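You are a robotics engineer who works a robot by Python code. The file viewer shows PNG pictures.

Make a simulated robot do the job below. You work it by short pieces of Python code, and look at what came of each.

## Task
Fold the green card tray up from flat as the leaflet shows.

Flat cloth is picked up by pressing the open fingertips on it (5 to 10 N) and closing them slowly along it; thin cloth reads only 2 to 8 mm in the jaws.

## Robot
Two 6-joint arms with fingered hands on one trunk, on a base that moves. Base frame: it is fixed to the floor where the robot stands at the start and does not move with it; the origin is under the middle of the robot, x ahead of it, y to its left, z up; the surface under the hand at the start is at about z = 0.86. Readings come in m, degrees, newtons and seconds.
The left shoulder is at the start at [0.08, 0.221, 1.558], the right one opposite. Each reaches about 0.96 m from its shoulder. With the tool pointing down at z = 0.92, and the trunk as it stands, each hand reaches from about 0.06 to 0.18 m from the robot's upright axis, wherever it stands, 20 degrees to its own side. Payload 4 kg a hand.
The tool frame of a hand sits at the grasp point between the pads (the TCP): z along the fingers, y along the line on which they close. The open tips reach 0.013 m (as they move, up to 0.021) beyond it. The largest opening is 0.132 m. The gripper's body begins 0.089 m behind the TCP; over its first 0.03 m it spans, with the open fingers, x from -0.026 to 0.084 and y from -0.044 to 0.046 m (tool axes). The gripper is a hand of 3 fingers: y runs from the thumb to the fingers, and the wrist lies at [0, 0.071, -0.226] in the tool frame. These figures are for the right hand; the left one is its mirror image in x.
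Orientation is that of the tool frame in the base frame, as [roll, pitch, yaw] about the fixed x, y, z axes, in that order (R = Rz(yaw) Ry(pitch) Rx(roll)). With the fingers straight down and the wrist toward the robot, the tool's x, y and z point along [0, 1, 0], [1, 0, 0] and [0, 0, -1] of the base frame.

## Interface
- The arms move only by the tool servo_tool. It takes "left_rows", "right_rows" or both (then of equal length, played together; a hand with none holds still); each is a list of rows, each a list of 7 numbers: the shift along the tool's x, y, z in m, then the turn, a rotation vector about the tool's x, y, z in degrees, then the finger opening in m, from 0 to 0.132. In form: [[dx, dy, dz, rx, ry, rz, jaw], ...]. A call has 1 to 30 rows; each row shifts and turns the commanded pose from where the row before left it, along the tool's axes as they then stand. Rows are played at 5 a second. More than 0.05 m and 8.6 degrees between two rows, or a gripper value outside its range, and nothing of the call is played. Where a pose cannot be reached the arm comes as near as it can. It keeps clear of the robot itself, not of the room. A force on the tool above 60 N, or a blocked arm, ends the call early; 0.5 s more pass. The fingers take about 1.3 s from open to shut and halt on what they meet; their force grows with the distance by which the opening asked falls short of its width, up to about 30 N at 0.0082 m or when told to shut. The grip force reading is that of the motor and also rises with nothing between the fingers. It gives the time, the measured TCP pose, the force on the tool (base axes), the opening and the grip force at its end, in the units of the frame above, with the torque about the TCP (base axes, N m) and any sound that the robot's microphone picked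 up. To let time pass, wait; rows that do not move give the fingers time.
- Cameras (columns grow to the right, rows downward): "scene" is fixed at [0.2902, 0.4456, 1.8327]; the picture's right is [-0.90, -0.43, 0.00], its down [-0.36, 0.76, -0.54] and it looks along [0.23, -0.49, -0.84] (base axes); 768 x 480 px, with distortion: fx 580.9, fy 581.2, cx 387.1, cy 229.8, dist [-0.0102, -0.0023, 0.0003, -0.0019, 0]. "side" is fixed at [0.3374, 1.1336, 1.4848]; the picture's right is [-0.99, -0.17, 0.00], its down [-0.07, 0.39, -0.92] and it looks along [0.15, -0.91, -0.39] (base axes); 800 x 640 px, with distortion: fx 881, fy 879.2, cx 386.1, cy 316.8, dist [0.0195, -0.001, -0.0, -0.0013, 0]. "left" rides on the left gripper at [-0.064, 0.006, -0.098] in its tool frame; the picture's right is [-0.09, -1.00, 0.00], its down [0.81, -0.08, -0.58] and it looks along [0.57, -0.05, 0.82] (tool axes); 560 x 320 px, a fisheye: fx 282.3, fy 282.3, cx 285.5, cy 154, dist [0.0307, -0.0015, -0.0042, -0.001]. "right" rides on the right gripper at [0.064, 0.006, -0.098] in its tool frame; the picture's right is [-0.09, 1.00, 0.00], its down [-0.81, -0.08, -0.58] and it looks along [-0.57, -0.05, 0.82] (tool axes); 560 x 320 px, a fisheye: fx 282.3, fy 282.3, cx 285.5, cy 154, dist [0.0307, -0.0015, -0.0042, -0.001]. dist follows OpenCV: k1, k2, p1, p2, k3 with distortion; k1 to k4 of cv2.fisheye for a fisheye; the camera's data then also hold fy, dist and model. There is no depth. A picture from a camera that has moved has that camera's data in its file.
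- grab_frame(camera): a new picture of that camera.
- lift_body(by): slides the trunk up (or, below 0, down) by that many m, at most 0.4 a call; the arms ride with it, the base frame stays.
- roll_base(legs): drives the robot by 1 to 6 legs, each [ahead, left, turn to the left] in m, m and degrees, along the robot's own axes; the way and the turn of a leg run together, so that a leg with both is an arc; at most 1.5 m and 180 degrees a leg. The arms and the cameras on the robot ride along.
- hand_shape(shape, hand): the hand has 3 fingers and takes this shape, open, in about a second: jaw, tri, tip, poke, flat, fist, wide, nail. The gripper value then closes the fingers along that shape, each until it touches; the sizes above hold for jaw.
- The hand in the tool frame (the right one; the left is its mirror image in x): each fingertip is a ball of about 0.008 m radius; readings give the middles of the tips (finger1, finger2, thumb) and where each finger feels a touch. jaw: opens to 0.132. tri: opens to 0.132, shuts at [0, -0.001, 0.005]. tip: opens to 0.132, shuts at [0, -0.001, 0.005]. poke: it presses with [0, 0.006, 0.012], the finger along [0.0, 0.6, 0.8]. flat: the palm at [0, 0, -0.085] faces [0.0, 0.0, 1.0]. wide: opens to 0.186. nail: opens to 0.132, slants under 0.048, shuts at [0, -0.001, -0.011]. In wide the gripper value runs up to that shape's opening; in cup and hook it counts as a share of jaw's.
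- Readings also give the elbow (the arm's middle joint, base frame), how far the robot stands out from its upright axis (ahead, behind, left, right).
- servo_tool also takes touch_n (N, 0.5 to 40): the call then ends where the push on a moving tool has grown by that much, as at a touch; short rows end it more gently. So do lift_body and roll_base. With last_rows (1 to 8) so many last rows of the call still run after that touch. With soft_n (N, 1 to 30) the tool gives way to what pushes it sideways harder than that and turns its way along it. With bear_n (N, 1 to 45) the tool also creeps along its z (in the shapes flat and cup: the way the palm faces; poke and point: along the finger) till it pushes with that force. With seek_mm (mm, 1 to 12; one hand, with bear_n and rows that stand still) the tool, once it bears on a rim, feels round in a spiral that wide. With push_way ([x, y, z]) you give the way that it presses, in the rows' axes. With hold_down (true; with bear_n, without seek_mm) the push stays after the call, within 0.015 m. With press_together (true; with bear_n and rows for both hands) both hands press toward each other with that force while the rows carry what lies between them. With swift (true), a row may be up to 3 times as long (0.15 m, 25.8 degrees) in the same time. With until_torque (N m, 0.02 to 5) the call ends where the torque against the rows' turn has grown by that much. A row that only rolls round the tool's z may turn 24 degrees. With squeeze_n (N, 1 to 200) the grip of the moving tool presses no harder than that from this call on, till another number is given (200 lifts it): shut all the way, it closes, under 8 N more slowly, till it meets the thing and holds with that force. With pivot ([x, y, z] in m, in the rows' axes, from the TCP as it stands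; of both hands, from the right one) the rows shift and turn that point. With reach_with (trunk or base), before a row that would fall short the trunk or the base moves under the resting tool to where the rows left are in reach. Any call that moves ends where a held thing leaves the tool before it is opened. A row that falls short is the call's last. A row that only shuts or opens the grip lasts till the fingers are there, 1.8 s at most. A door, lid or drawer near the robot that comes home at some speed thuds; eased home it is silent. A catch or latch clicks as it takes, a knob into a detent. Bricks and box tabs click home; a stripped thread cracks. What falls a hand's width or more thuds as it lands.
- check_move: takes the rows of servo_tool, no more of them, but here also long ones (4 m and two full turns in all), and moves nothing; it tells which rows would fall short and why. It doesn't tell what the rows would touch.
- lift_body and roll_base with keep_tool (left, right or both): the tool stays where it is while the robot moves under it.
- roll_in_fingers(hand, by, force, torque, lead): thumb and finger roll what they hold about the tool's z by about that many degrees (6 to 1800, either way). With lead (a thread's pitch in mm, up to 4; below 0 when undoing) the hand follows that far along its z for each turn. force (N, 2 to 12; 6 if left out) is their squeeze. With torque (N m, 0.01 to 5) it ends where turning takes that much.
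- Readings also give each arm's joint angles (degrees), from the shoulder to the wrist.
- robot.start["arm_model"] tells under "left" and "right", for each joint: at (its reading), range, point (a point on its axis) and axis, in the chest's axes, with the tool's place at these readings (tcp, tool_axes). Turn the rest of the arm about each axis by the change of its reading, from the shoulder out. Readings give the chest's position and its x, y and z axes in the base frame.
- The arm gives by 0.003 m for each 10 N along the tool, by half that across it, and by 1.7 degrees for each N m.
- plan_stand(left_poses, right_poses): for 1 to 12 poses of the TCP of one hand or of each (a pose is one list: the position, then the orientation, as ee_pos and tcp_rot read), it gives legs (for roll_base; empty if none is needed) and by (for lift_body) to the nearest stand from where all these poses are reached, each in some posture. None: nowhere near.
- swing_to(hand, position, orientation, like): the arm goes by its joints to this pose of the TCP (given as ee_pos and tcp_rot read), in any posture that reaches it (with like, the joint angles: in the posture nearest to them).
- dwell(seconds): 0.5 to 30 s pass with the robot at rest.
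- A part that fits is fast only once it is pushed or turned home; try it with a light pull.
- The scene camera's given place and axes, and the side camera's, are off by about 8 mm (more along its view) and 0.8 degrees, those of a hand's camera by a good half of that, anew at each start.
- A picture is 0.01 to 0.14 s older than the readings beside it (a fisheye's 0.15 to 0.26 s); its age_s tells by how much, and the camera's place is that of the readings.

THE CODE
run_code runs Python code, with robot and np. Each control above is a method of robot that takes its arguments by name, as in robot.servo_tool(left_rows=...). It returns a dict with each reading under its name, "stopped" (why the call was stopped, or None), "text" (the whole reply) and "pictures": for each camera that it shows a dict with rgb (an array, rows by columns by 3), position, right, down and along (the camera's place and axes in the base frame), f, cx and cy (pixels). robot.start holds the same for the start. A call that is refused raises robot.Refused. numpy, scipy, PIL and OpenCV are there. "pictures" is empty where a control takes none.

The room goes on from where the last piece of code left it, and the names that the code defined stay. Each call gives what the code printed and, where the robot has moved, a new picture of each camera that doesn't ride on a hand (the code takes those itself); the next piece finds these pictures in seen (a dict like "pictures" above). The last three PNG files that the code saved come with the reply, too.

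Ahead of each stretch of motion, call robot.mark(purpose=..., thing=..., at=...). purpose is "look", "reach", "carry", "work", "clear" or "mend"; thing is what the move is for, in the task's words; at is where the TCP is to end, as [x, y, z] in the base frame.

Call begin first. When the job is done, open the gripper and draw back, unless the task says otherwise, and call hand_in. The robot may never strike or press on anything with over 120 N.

Request:
begin()

```text
The code runs in /workdir/runs/start0.
time_s: 0.0
left_ee_pos: [0.6003, 0.2196, 0.9435]
left_tcp_rot: [180.0, -0.1, 90.0]
left_contact_force: [1.2, 0.1, 0.8]
left_moment: [0.0, -0.02, 0.02]
left_width: 0.1319
left_finger_force: 0.0
left_shape: jaw
left_fingertips: [[-0.012, 0.074, 0.0048], [0.0121, 0.0733, 0.0046], [0.0009, -0.0747, 0.0035]]
left_joint angles: [0.0, 39.0, 0.0, 36.8, 0.0, -115.6, 0.0]
left_elbow: [0.3455, 0.2205, 1.2926]
right_ee_pos: [0.2154, -0.6248, 0.9413]
right_tcp_rot: [-179.9, -0.1, 90.0]
right_contact_force: [-0.3, 0.2, -0.7]
right_moment: [0.0, 0.03, 0.0]
right_width: 0.1318
right_finger_force: 0.1
right_shape: jaw
right_fingertips: [[0.0119, 0.0741, 0.0043], [-0.0125, 0.0744, 0.0051], [0.0001, -0.0749, 0.0044]]
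right_joint angles: [63.3, 10.9, 0.0, 80.7, -37.1, -108.0, -69.8]
right_elbow: [0.1308, -0.3217, 1.1968]
trunk travel left (down, up): [-0.811, 0.029]
robot x, y, heading: [-0.0005, 0.0017, -0.0]
stands out: [0.725, 0.29, 0.291, 0.675]
chest position: [0.0042, -0.0012, 1.5585]
chest axes: [[1.0, 0.0, -0.0024], [0.0, 1.0, 0.0009], [0.0024, -0.0009, 1.0]]
at 0 s; pictures: scene, side
```

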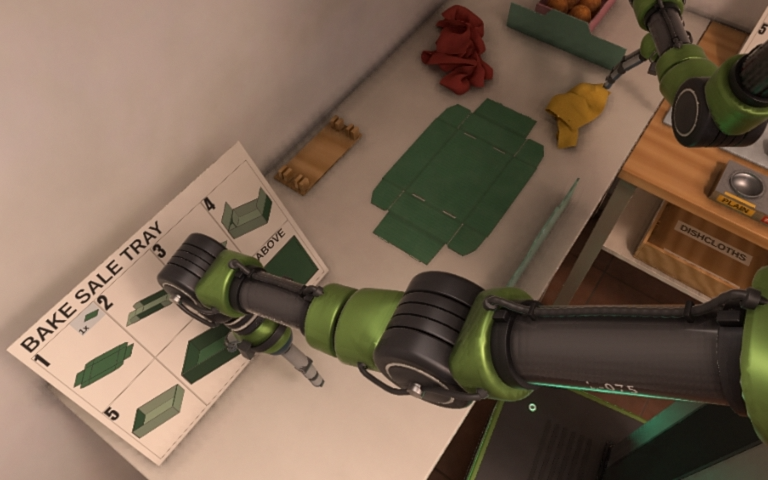

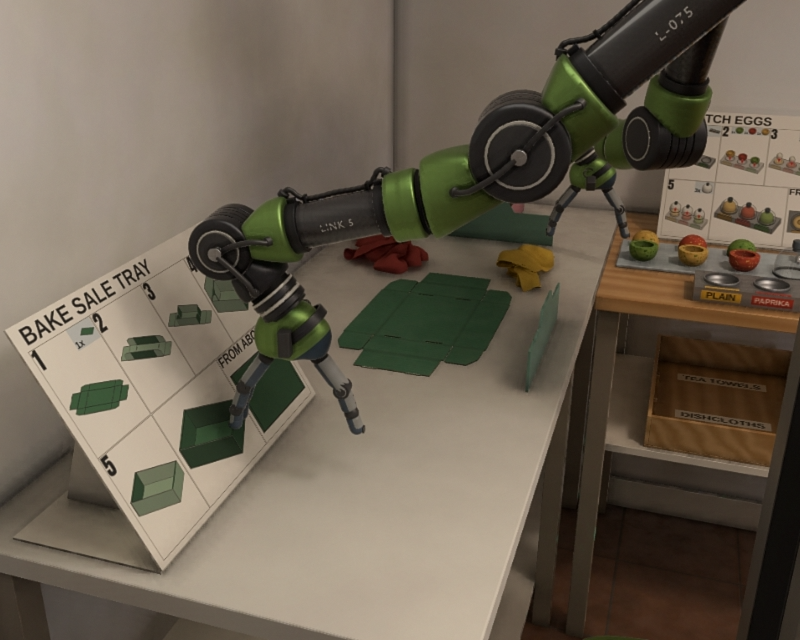

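```python
from PIL import Image
import cv2
print(robot.start.keys())
P=robot.start['pictures']
for k,v in P.items():
    print(k,{a:b for a,b in v.items() if a!='rgb'})
def save(rgb,name,box=None,s=1):
    im=Image.fromarray(np.asarray(rgb).astype(np.uint8))
    if box: im=im.crop(box)
    if s!=1: im=im.resize((int(im.width*s),int(im.height*s)),Image.LANCZOS)
    im.save(name)
fl=robot.grab_frame(camera='left')
print(fl.keys()); print(fl['text'])
save(P['side']['rgb'],'a.png',(0,220,330,580),3.5)
save(P['scene']['rgb'],'b.png',(0,130,340,470),3.5)
save(fl['pictures']['left']['rgb'],'c.png',None,2)
print(robot.start['arm_model'])
```

```text
dict_keys(['stopped', 'text', 'time_s', 'left_ee_pos', 'left_tcp_rot', 'left_contact_force', 'left_moment', 'left_width', 'left_finger_force', 'left_shape', 'left_fingertips', 'left_joint angles', 'left_elbow', 'right_ee_pos', 'right_tcp_rot', 'right_contact_force', 'right_moment', 'right_width', 'right_finger_force', 'right_shape', 'right_fingertips', 'right_joint angles', 'right_elbow', 'trunk travel left (down, up)', 'robot x, y, heading', 'stands out', 'chest position', 'chest axes', 'pictures', 'arm_model'])
scene {'position': array([0.2902, 0.4456, 1.8327]), 'right': array([-0.9037, -0.4282,  0.    ]), 'down': array([-0.3603,  0.7604, -0.5404]), 'along': array([ 0.2314, -0.4883, -0.8414]), 'f': 580.9, 'cx': 387.1, 'cy': 229.8, 'fy': 581.2, 'dist': array([-0.0102, -0.0023,  0.0003, -0.0019,  0.    ]), 'model': 'radial', 'age_s': 0.043}
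right {'position': array([ 0.2215, -0.5591,  1.0393]), 'right': array([ 0.9957, -0.0923, -0.0021]), 'down': array([-0.0745, -0.8158,  0.5736]), 'along': array([-0.0546, -0.5709, -0.8192]), 'f': 282.3, 'cx': 285.5, 'cy': 154.0, 'fy': 282.3, 'dist': array([ 0.0307, -0.0015, -0.0042, -0.001 ]), 'model': 'fisheye', 'age_s': 0.18}
left {'position': array([0.6067, 0.1556, 1.0409]), 'right': array([-0.9957, -0.093 , -0.0014]), 'down': array([-0.0769,  0.8153,  0.5738]), 'along': array([-0.0522,  0.5715, -0.8189]), 'f': 282.3, 'cx': 285.5, 'cy': 154.0, 'fy': 282.3, 'dist': array([ 0.0307, -0.0015, -0.0042, -0.001 ]), 'model': 'fisheye', 'age_s': 0.224}
side {'position': array([0.3374, 1.1336, 1.4848]), 'right': array([-0.986 , -0.1665,  0.    ]), 'down': array([-0.0654,  0.3872, -0.9197]), 'along': array([ 0.1531, -0.9068, -0.3927]), 'f': 881.0, 'cx': 386.1, 'cy': 316.8, 'fy': 879.2, 'dist': array([ 0.0195, -0.001 , -0.    , -0.0013,  0.    ]), 'model': 'radial', 'age_s': 0.047}
dict_keys(['stopped', 'text', 'taken', 'pictures'])
taken
{'left': {'at': [0.01, 39.0, 0.0, 36.76, 0.01, -115.58, 0.0], 'range': [[-107.0, 107.0], [-66.0, 124.0], [0.0, 0.0], [2.0, 147.0], [-164.0, 164.0], [-115.0, 115.0], [-172.0, 172.0]], 'point': [[0.076, 0.2224, 0.1037], [0.0762, 0.2223, 0.0001], [0.1473, 0.2222, -0.0871], [0.3424, 0.2221, -0.2668], [0.4393, 0.222, -0.3302], [0.6649, 0.222, -0.3868], [0.6202, 0.222, -0.4407]], 'axis': [[-0.0024, 0.0009, 1.0], [0.0002, -1.0, 0.0009], [0.0, 0.0, 0.0], [0.0002, -1.0, 0.0009], [-0.9699, 0.0, 0.2435], [0.0002, -1.0, 0.0011], [0.6384, 0.001, 0.7697]], 'slides': [False, False, False, False, False, False, False], 'tcp': [0.5954, 0.2218, -0.6129], 'tool_axes': [[-0.0003, 1.0, -0.001], [1.0, 0.0003, 0.0057], [0.0057, -0.001, -1.0]]}, 'right': {'at': [63.26, 10.88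, 0.0, 80.65, -37.05, -108.01, -69.83], 'range': [[-107.0, 107.0], [-66.0, 124.0], [0.0, 0.0], [2.0, 147.0], [-164.0, 164.0], [-115.0, 115.0], [-172.0, 172.0]], 'point': [[0.076, -0.2193, 0.1041], [0.0762, -0.2194, 0.0005], [0.0861, -0.2385, -0.1099], [0.1257, -0.3162, -0.3604], [0.1755, -0.4149, -0.3951], [0.2801, -0.6225, -0.3885], [0.2353, -0.6225, -0.4423]], 'axis': [[0.0024, -0.0009, -1.0], [-0.893, -0.45, -0.0017], [0.0, 0.0, 0.0], [-0.893, -0.45, -0.0017], [0.4497, -0.8927, 0.0287], [-0.7214, -0.3441, 0.6009], [-0.6398, -0.0006, -0.7685]], 'slides': [False, False, False, False, False, False, False], 'tcp': [0.2103, -0.6227, -0.6143], 'tool_axes': [[0.0001, 1.0, -0.0009], [1.0, -0.0001, 0.0038], [0.0038, -0.0009, -1.0]]}}
at 0 s; pictures: a.png, b.png, c.png
```

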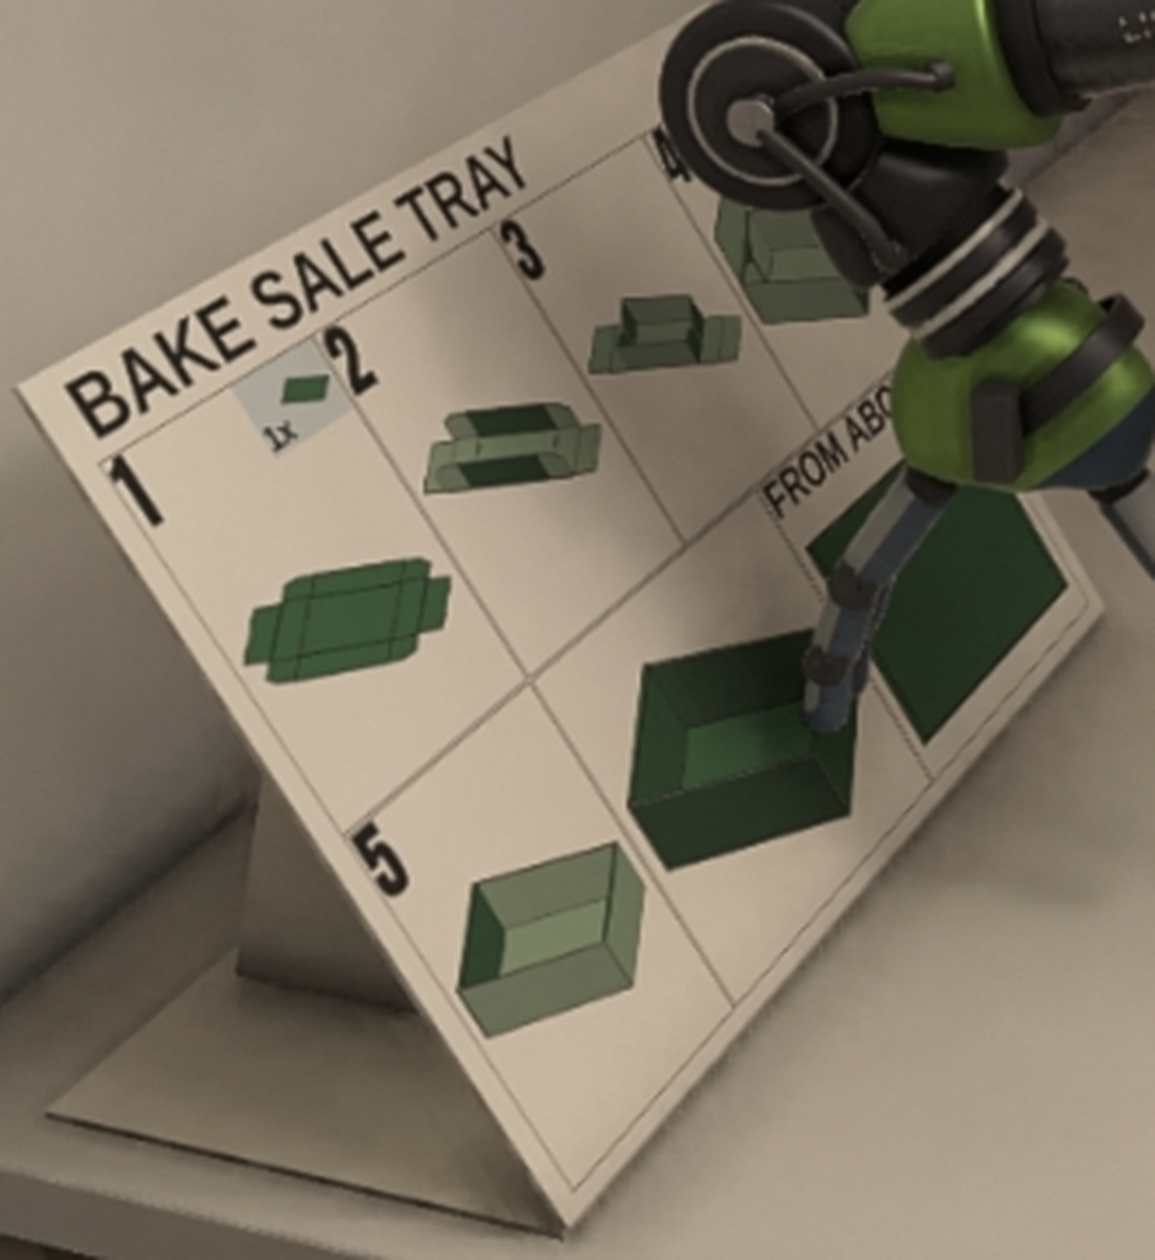

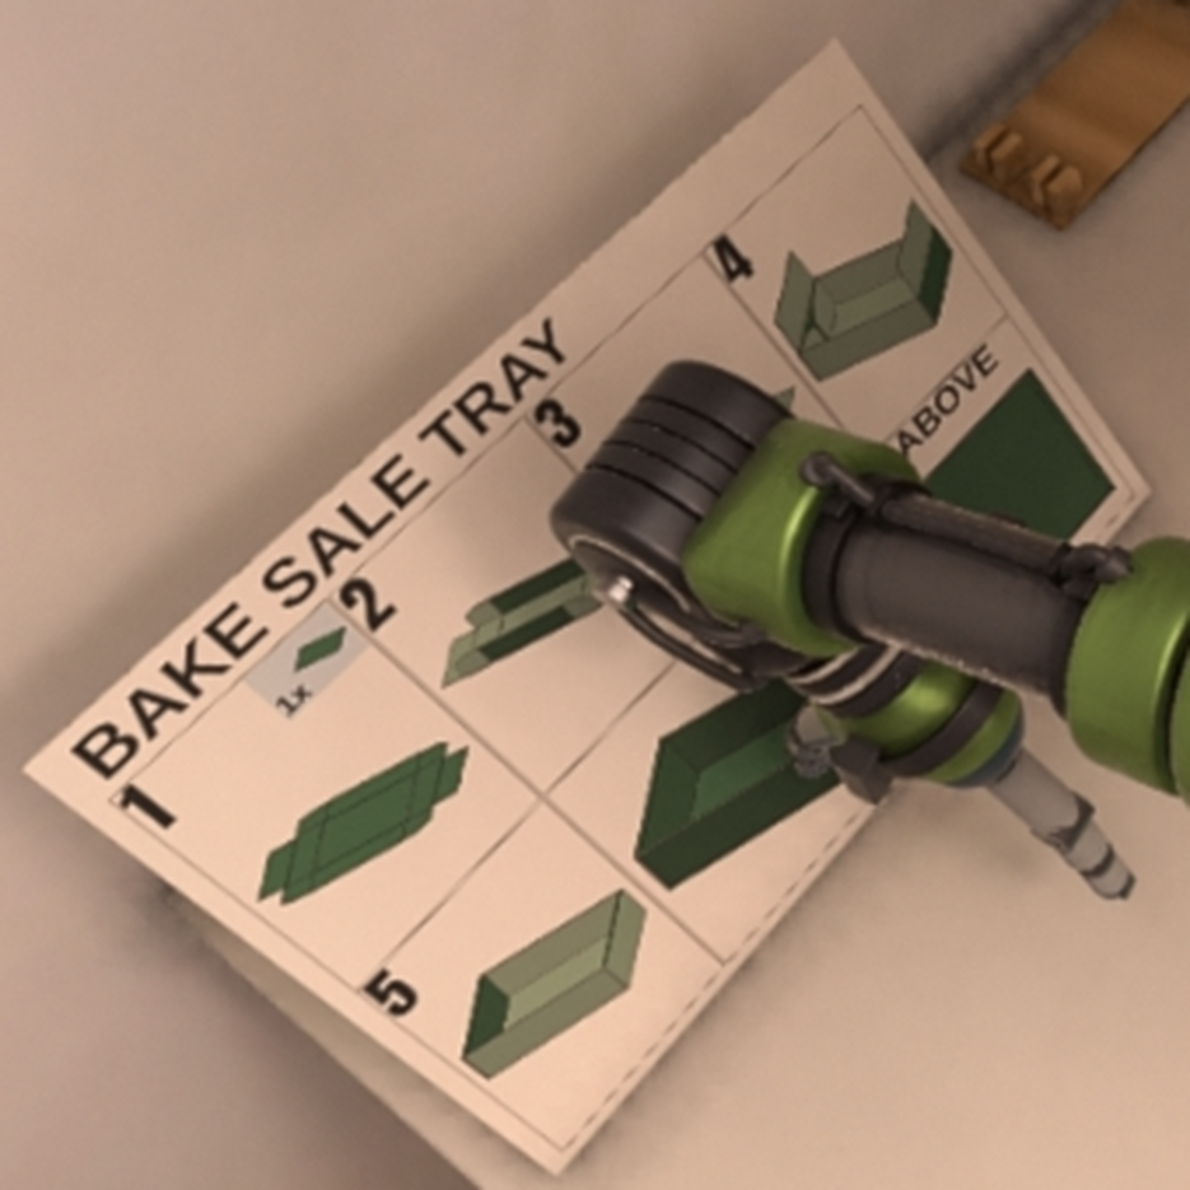

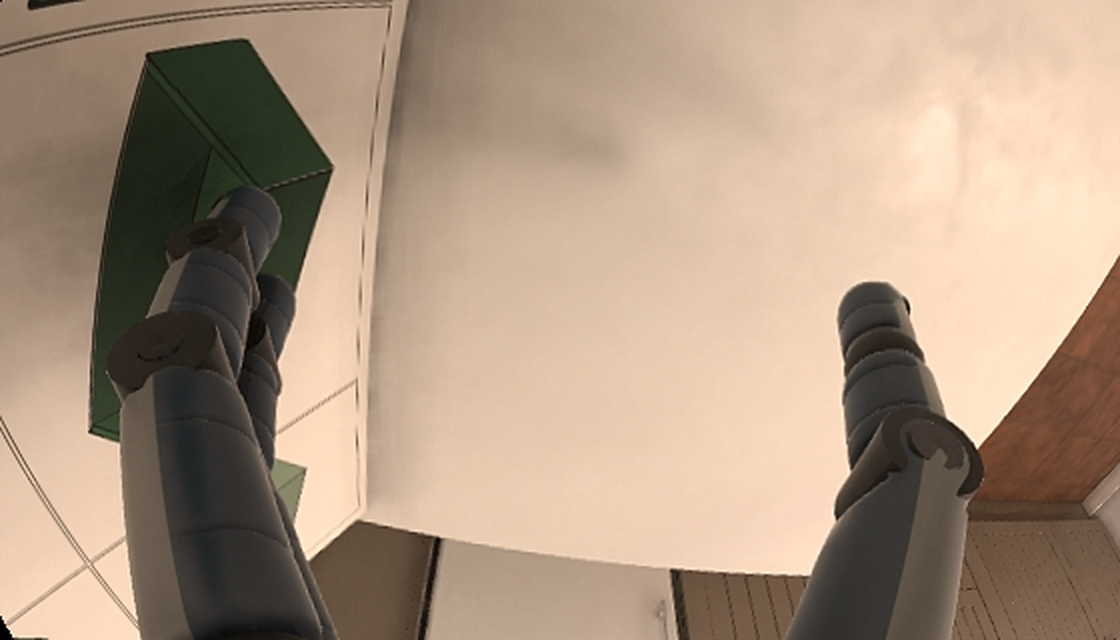

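```python
def proj(cam,X):
    X=np.atleast_2d(np.asarray(X,float))
    R=np.array([cam['right'],cam['down'],cam['along']])
    c=(X-cam['position'])@R.T
    d=np.asarray(cam['dist'])
    if cam['model']=='fisheye':
        r=np.hypot(c[:,0],c[:,1]); th=np.arctan2(r,c[:,2])
        td=th*(1+d[0]*th**2+d[1]*th**4+d[2]*th**6+d[3]*th**8)
        x=td*c[:,0]/np.maximum(r,1e-9); y=td*c[:,1]/np.maximum(r,1e-9)
    else:
        a=c[:,0]/c[:,2]; b=c[:,1]/c[:,2]; r2=a*a+b*b
        k=1+d[0]*r2+d[1]*r2**2+d[4]*r2**3
        x=a*k+2*d[2]*a*b+d[3]*(r2+2*a*a); y=b*k+d[2]*(r2+2*b*b)+2*d[3]*a*b
    return np.stack([cam['f']*x+cam['cx'],cam['fy']*y+cam['cy']],1)
def ray(cam,u,v):
    K=np.array([[cam['f'],0,cam['cx']],[0,cam['fy'],cam['cy']],[0,0,1.]])
    p=np.array([[[u,v]]],float)
    if cam['model']=='fisheye': q=cv2.fisheye.undistortPoints(p,K,np.asarray(cam['dist'],float))[0,0]
    else: q=cv2.undistortPoints(p,K,np.asarray(cam['dist'],float))[0,0]
    d=q[0]*np.array(cam['right'])+q[1]*np.array(cam['down'])+np.array(cam['along'])
    return d/np.linalg.norm(d)
def onz(cam,u,v,z=0.86):
    d=ray(cam,u,v); p=np.array(cam['position']); return p+d*(z-p[2])/d[2]
def tri(obs):
    A=np.zeros((3,3));b=np.zeros(3)
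    for cam,u,v in obs:
        d=ray(cam,u,v); M=np.eye(3)-np.outer(d,d); A+=M; b+=M@cam['position']
    X=np.linalg.solve(A,b)
    return X,[np.round(proj(c,X)[0]-[u,v],1) for c,u,v in obs]
def ortho(cam,x0,x1,y0,y1,z,res=0.0005,grid=0.05,gain=1.0):
    # picture: up = +x, left = +y
    xs=np.arange(x1,x0,-res); ys=np.arange(y1,y0,-res)
    Y,X=np.meshgrid(ys,xs)
    uv=proj(cam,np.stack([X.ravel(),Y.ravel(),np.full(X.size,z)],1)).astype(np.float32)
    im=cv2.remap(np.asarray(cam['rgb']).astype(np.uint8),uv[:,0].reshape(X.shape),uv[:,1].reshape(X.shape),cv2.INTER_CUBIC)
    im=np.clip(im.astype(float)*gain,0,255).astype(np.uint8).copy()
    if grid:
        for gx in np.arange(np.ceil(x0/grid)*grid,x1,grid):
            r=int(round((x1-gx)/res)); cv2.line(im,(0,r),(14,r),(255,255,0),1); cv2.putText(im,'%.2f'%gx,(16,r+4),0,0.4,(255,255,0),1)
            for gy in np.arange(np.ceil(y0/grid)*grid,y1,grid):
                c=int(round((y1-gy)/res)); cv2.circle(im,(c,r),1,(255,255,0),-1)
        for gy in np.arange(np.ceil(y0/grid)*grid,y1,grid):
            c=int(round((y1-gy)/res)); cv2.putText(im,'%.2f'%gy,(c-16,12),0,0.4,(255,255,0),1)
    return im
save(ortho(P['scene'],0.3,0.85,-0.7,0.0,0.86,0.0006,gain=1.5),'a.png')
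save(ortho(P['side'],0.3,0.85,-0.7,0.0,0.86,0.0006,gain=1.5),'b.png')
save(np.clip(P['side']['rgb']*1.5,0,255),'c.png',(320,190,620,410),4)
```

```text
at 0 s; pictures: a.png, b.png, c.png
```

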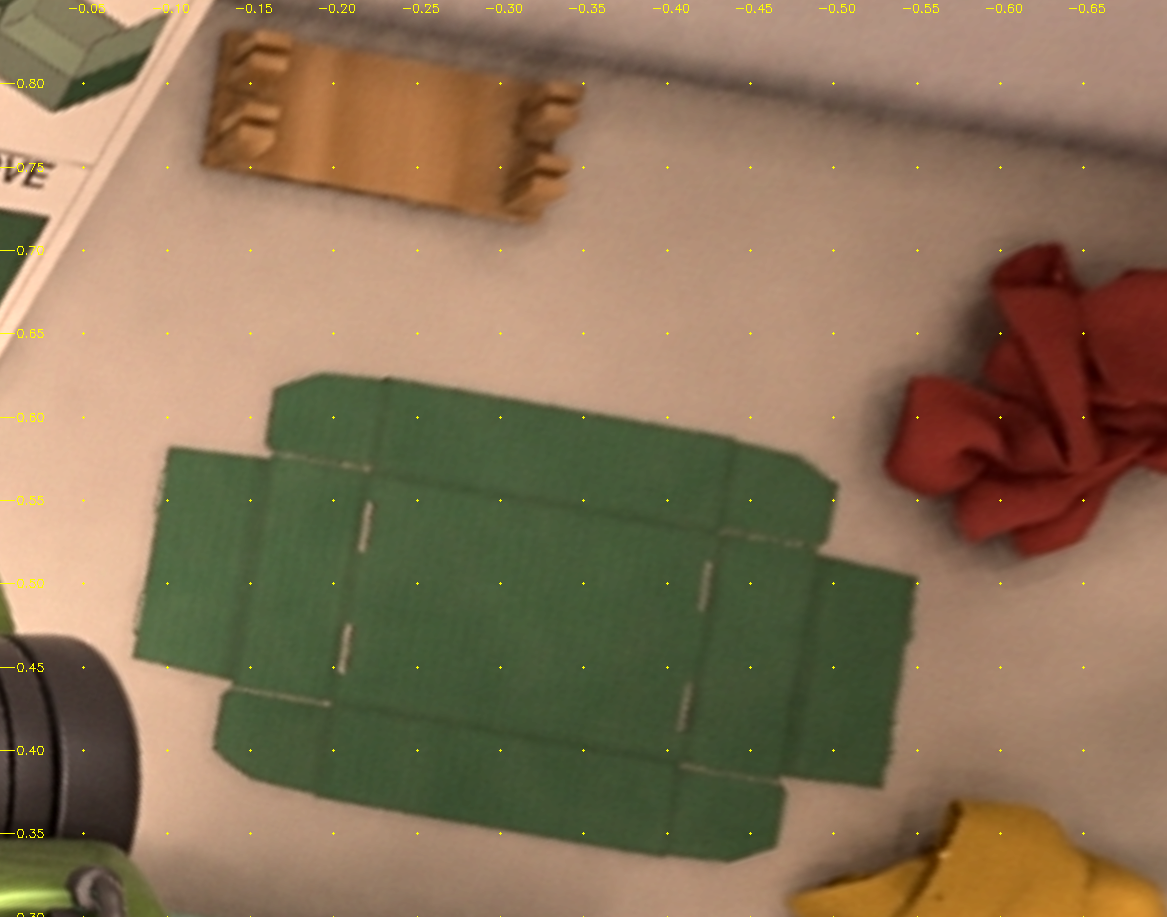

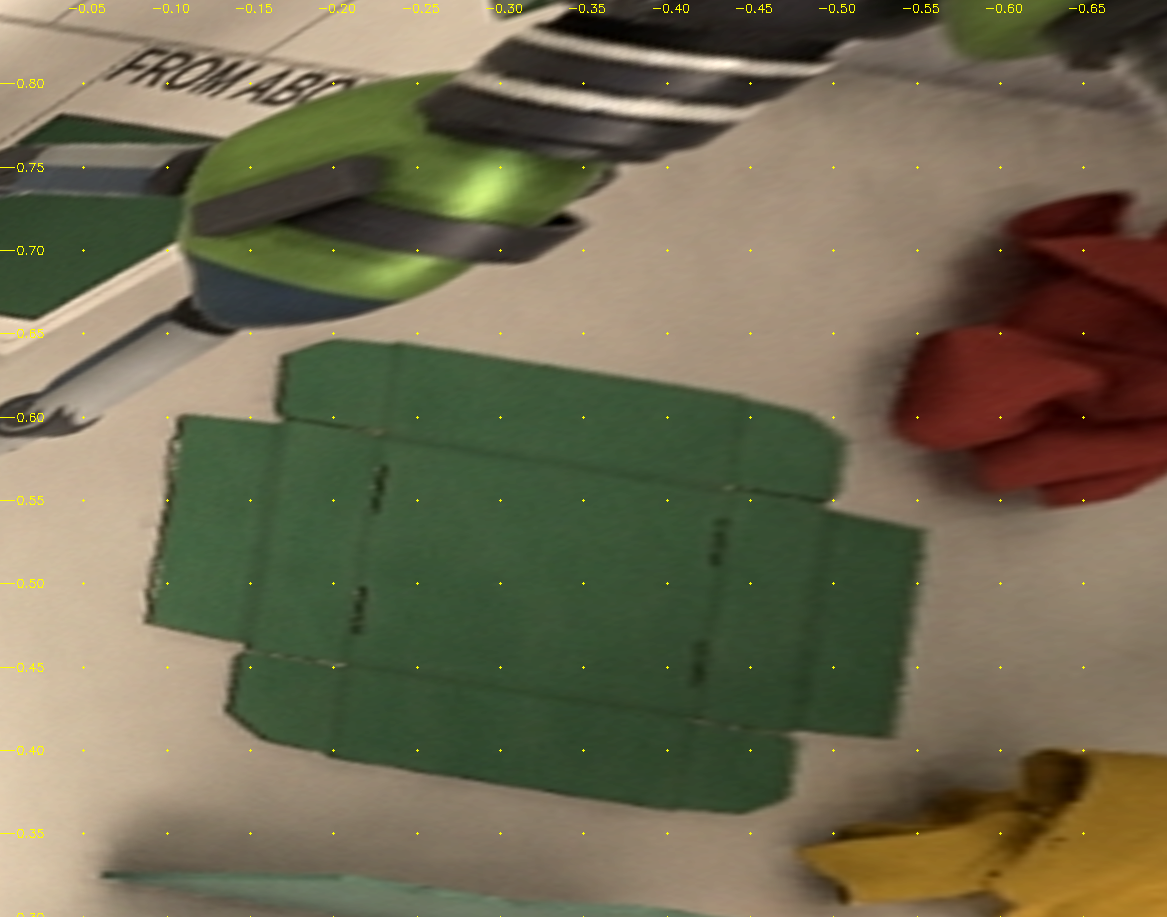

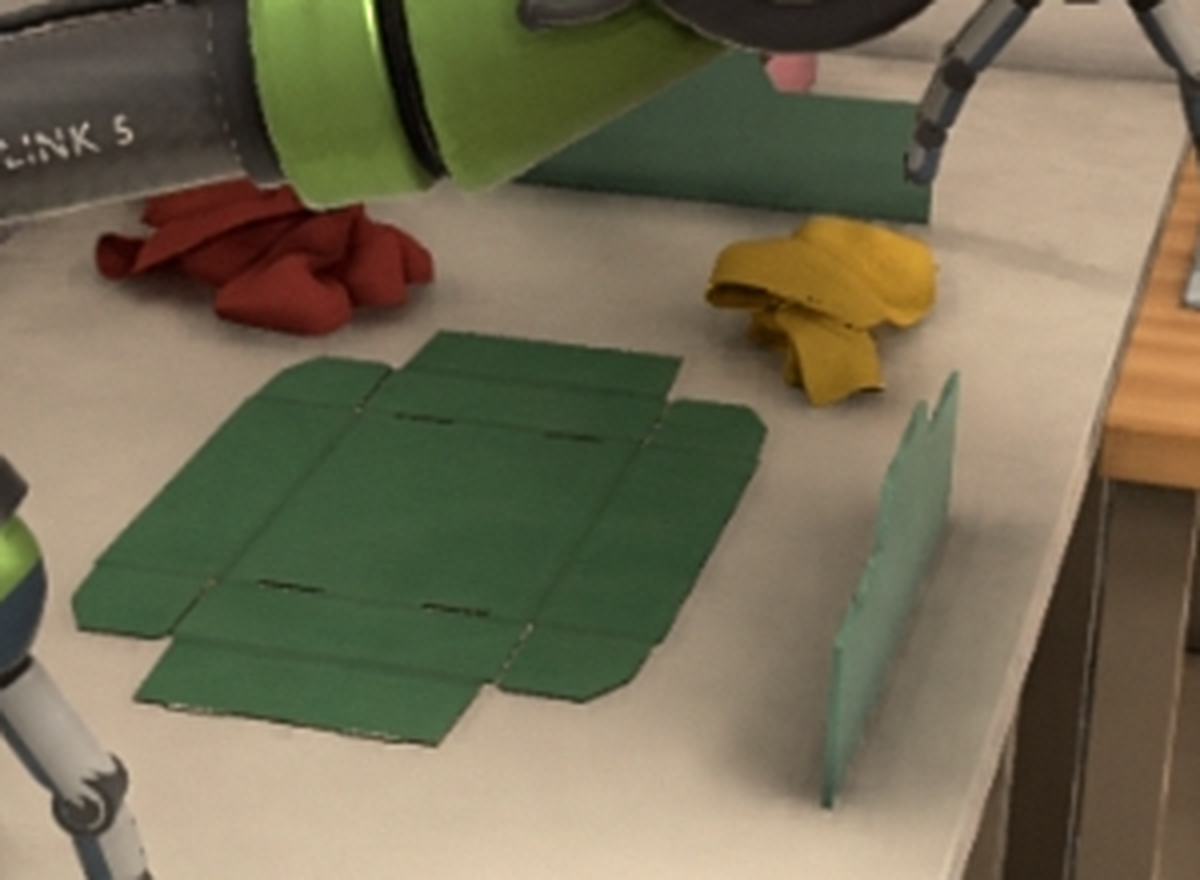

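```python
save(np.clip(P['scene']['rgb']*1.4,0,255),'a.png',(350,0,700,310),3.6)
save(np.clip(P['right']['rgb']*1.2,0,255),'b.png',None,2)
save(ortho(P['scene'],0.1,0.95,-0.95,0.55,0.86,0.001,grid=0.1,gain=1.4),'c.png')
```

```text
at 0 s; pictures: a.png, b.png, c.png
```

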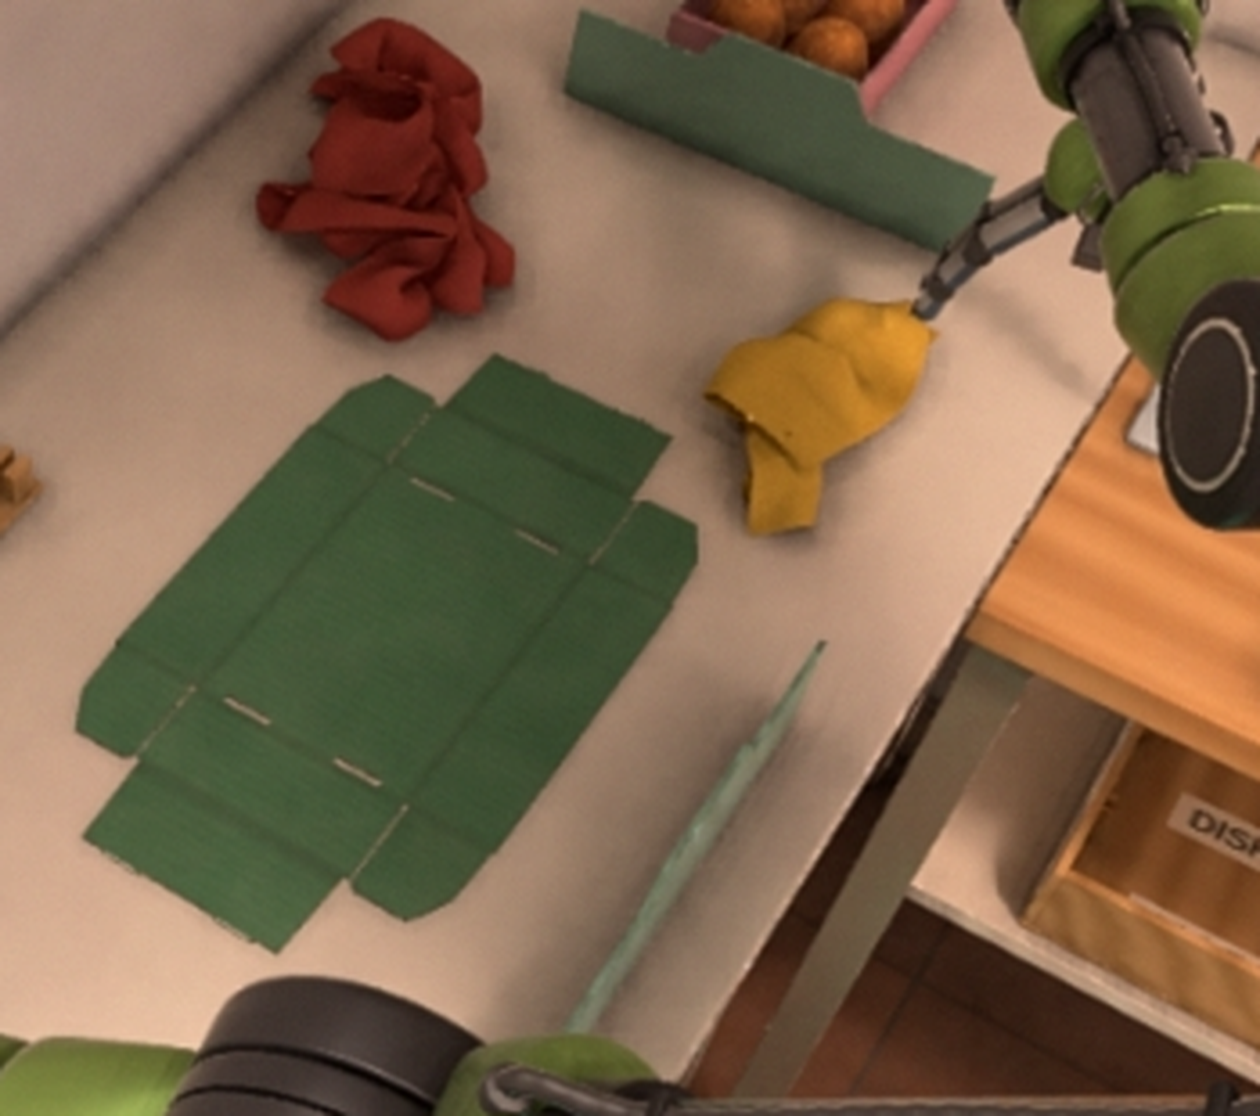

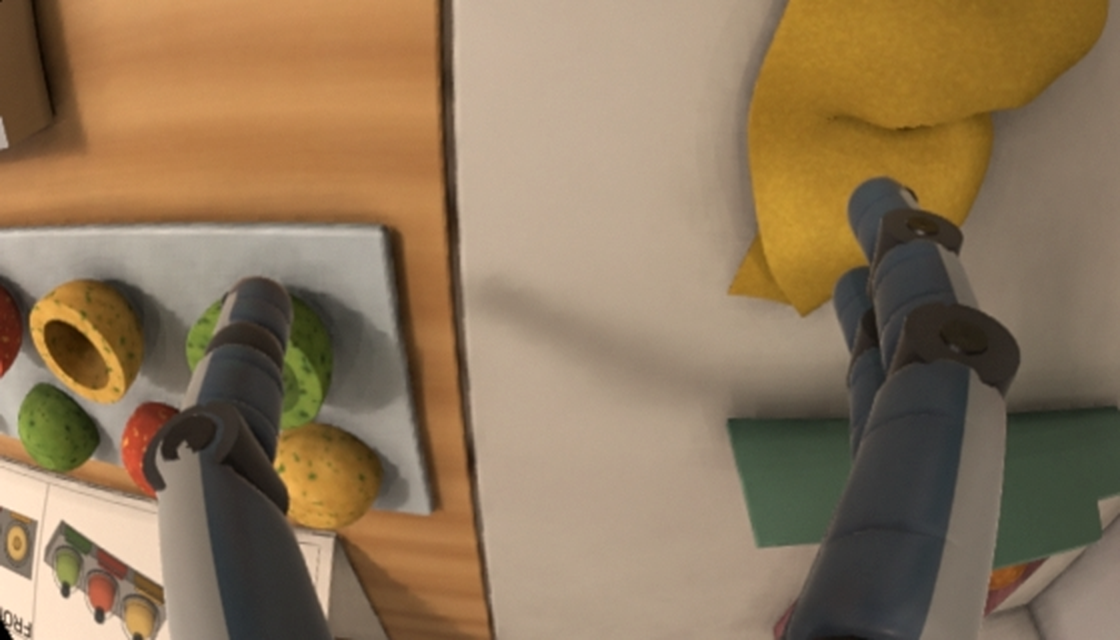

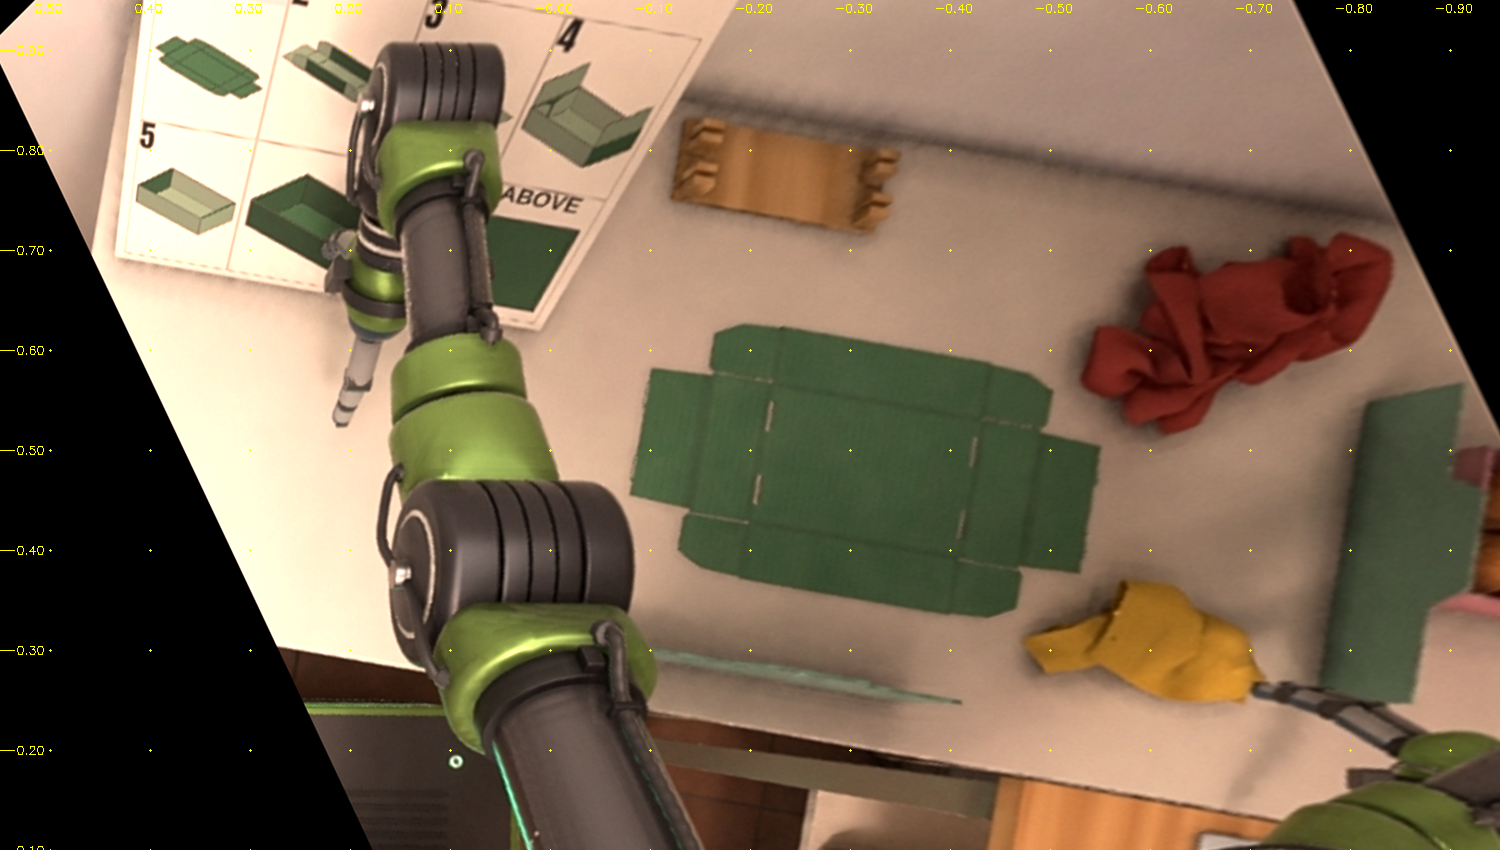

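```python
from scipy.spatial.transform import Rotation as Rot, Slerp
from scipy.optimize import least_squares
S=robot.start
def pose(r,h): return np.array(r[h+'_ee_pos'],float), Rot.from_euler('xyz',r[h+'_tcp_rot'],degrees=True).as_matrix()
def tips(r,h):
    p,R=pose(r,h); return p+np.array(r[h+'_fingertips'])@R.T
def overlay(cam,pts,box,s,gain=1.4,lines=()):
    im=Image.fromarray(np.clip(cam['rgb']*gain,0,255).astype(np.uint8)).crop(box)
    im=np.array(im.resize((int(im.width*s),int(im.height*s)),Image.BICUBIC))
    f=lambda q:(int(round((q[0]+0.5-box[0])*s)),int(round((q[1]+0.5-box[1])*s)))
    if len(pts):
        for q in proj(cam,pts): cv2.circle(im,f(q),2,(255,0,255),-1)
    for a,b in lines:
        Q=proj(cam,np.linspace(a,b,12))
        for i in range(11): cv2.line(im,f(Q[i]),f(Q[i+1]),(255,255,0),1)
    return im
T=np.vstack([tips(S,'left'),tips(S,'right')])
print(T, proj(P['side'],T), proj(P['scene'],T))
a=np.hstack([overlay(P['side'],T,(210,370,380,450),6),overlay(P['side'],T,(535,180,645,260),6)])
b=np.hstack([overlay(P['scene'],T,(200,320,370,400),6),overlay(P['scene'],T,(570,30,680,110),6)])
save(np.vstack([a,b]),'a.png')
a=overlay(P['left'],T[:3],(60,60,200,200),6,1.3); b=overlay(P['left'],T[:3],(380,110,520,250),6,1.3)
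save(np.hstack([a,b]),'b.png')
a=overlay(P['right'],T[3:],(60,110,200,250),6,1.3); b=overlay(P['right'],T[3:],(380,60,520,200),6,1.3)
save(np.hstack([a,b]),'c.png')
```

```text
[[ 0.6743      0.2076084   0.93867906]
 [ 0.6736      0.23170801  0.93892113]
 [ 0.5256      0.22050611  0.94000158]
 [ 0.28949238 -0.61289229  0.93689145]
 [ 0.28979099 -0.63729085  0.93604835]
 [ 0.14049243 -0.62469255  0.93703091]] [[244.06448221 413.6717294 ]
 [238.44974679 423.09026193]
 [358.4770139  427.85348691]
 [552.3378125  233.73552268]
 [552.10712574 230.55089831]
 [627.29839732 235.61924593]] [[238.1936298  329.2510853 ]
 [230.32793295 341.86340153]
 [313.20406701 373.54168322]
 [593.69089513  83.71732847]
 [596.19999     76.96688438]
 [663.13496131 101.34286526]]
at 0 s; pictures: a.png, b.png, c.png
```

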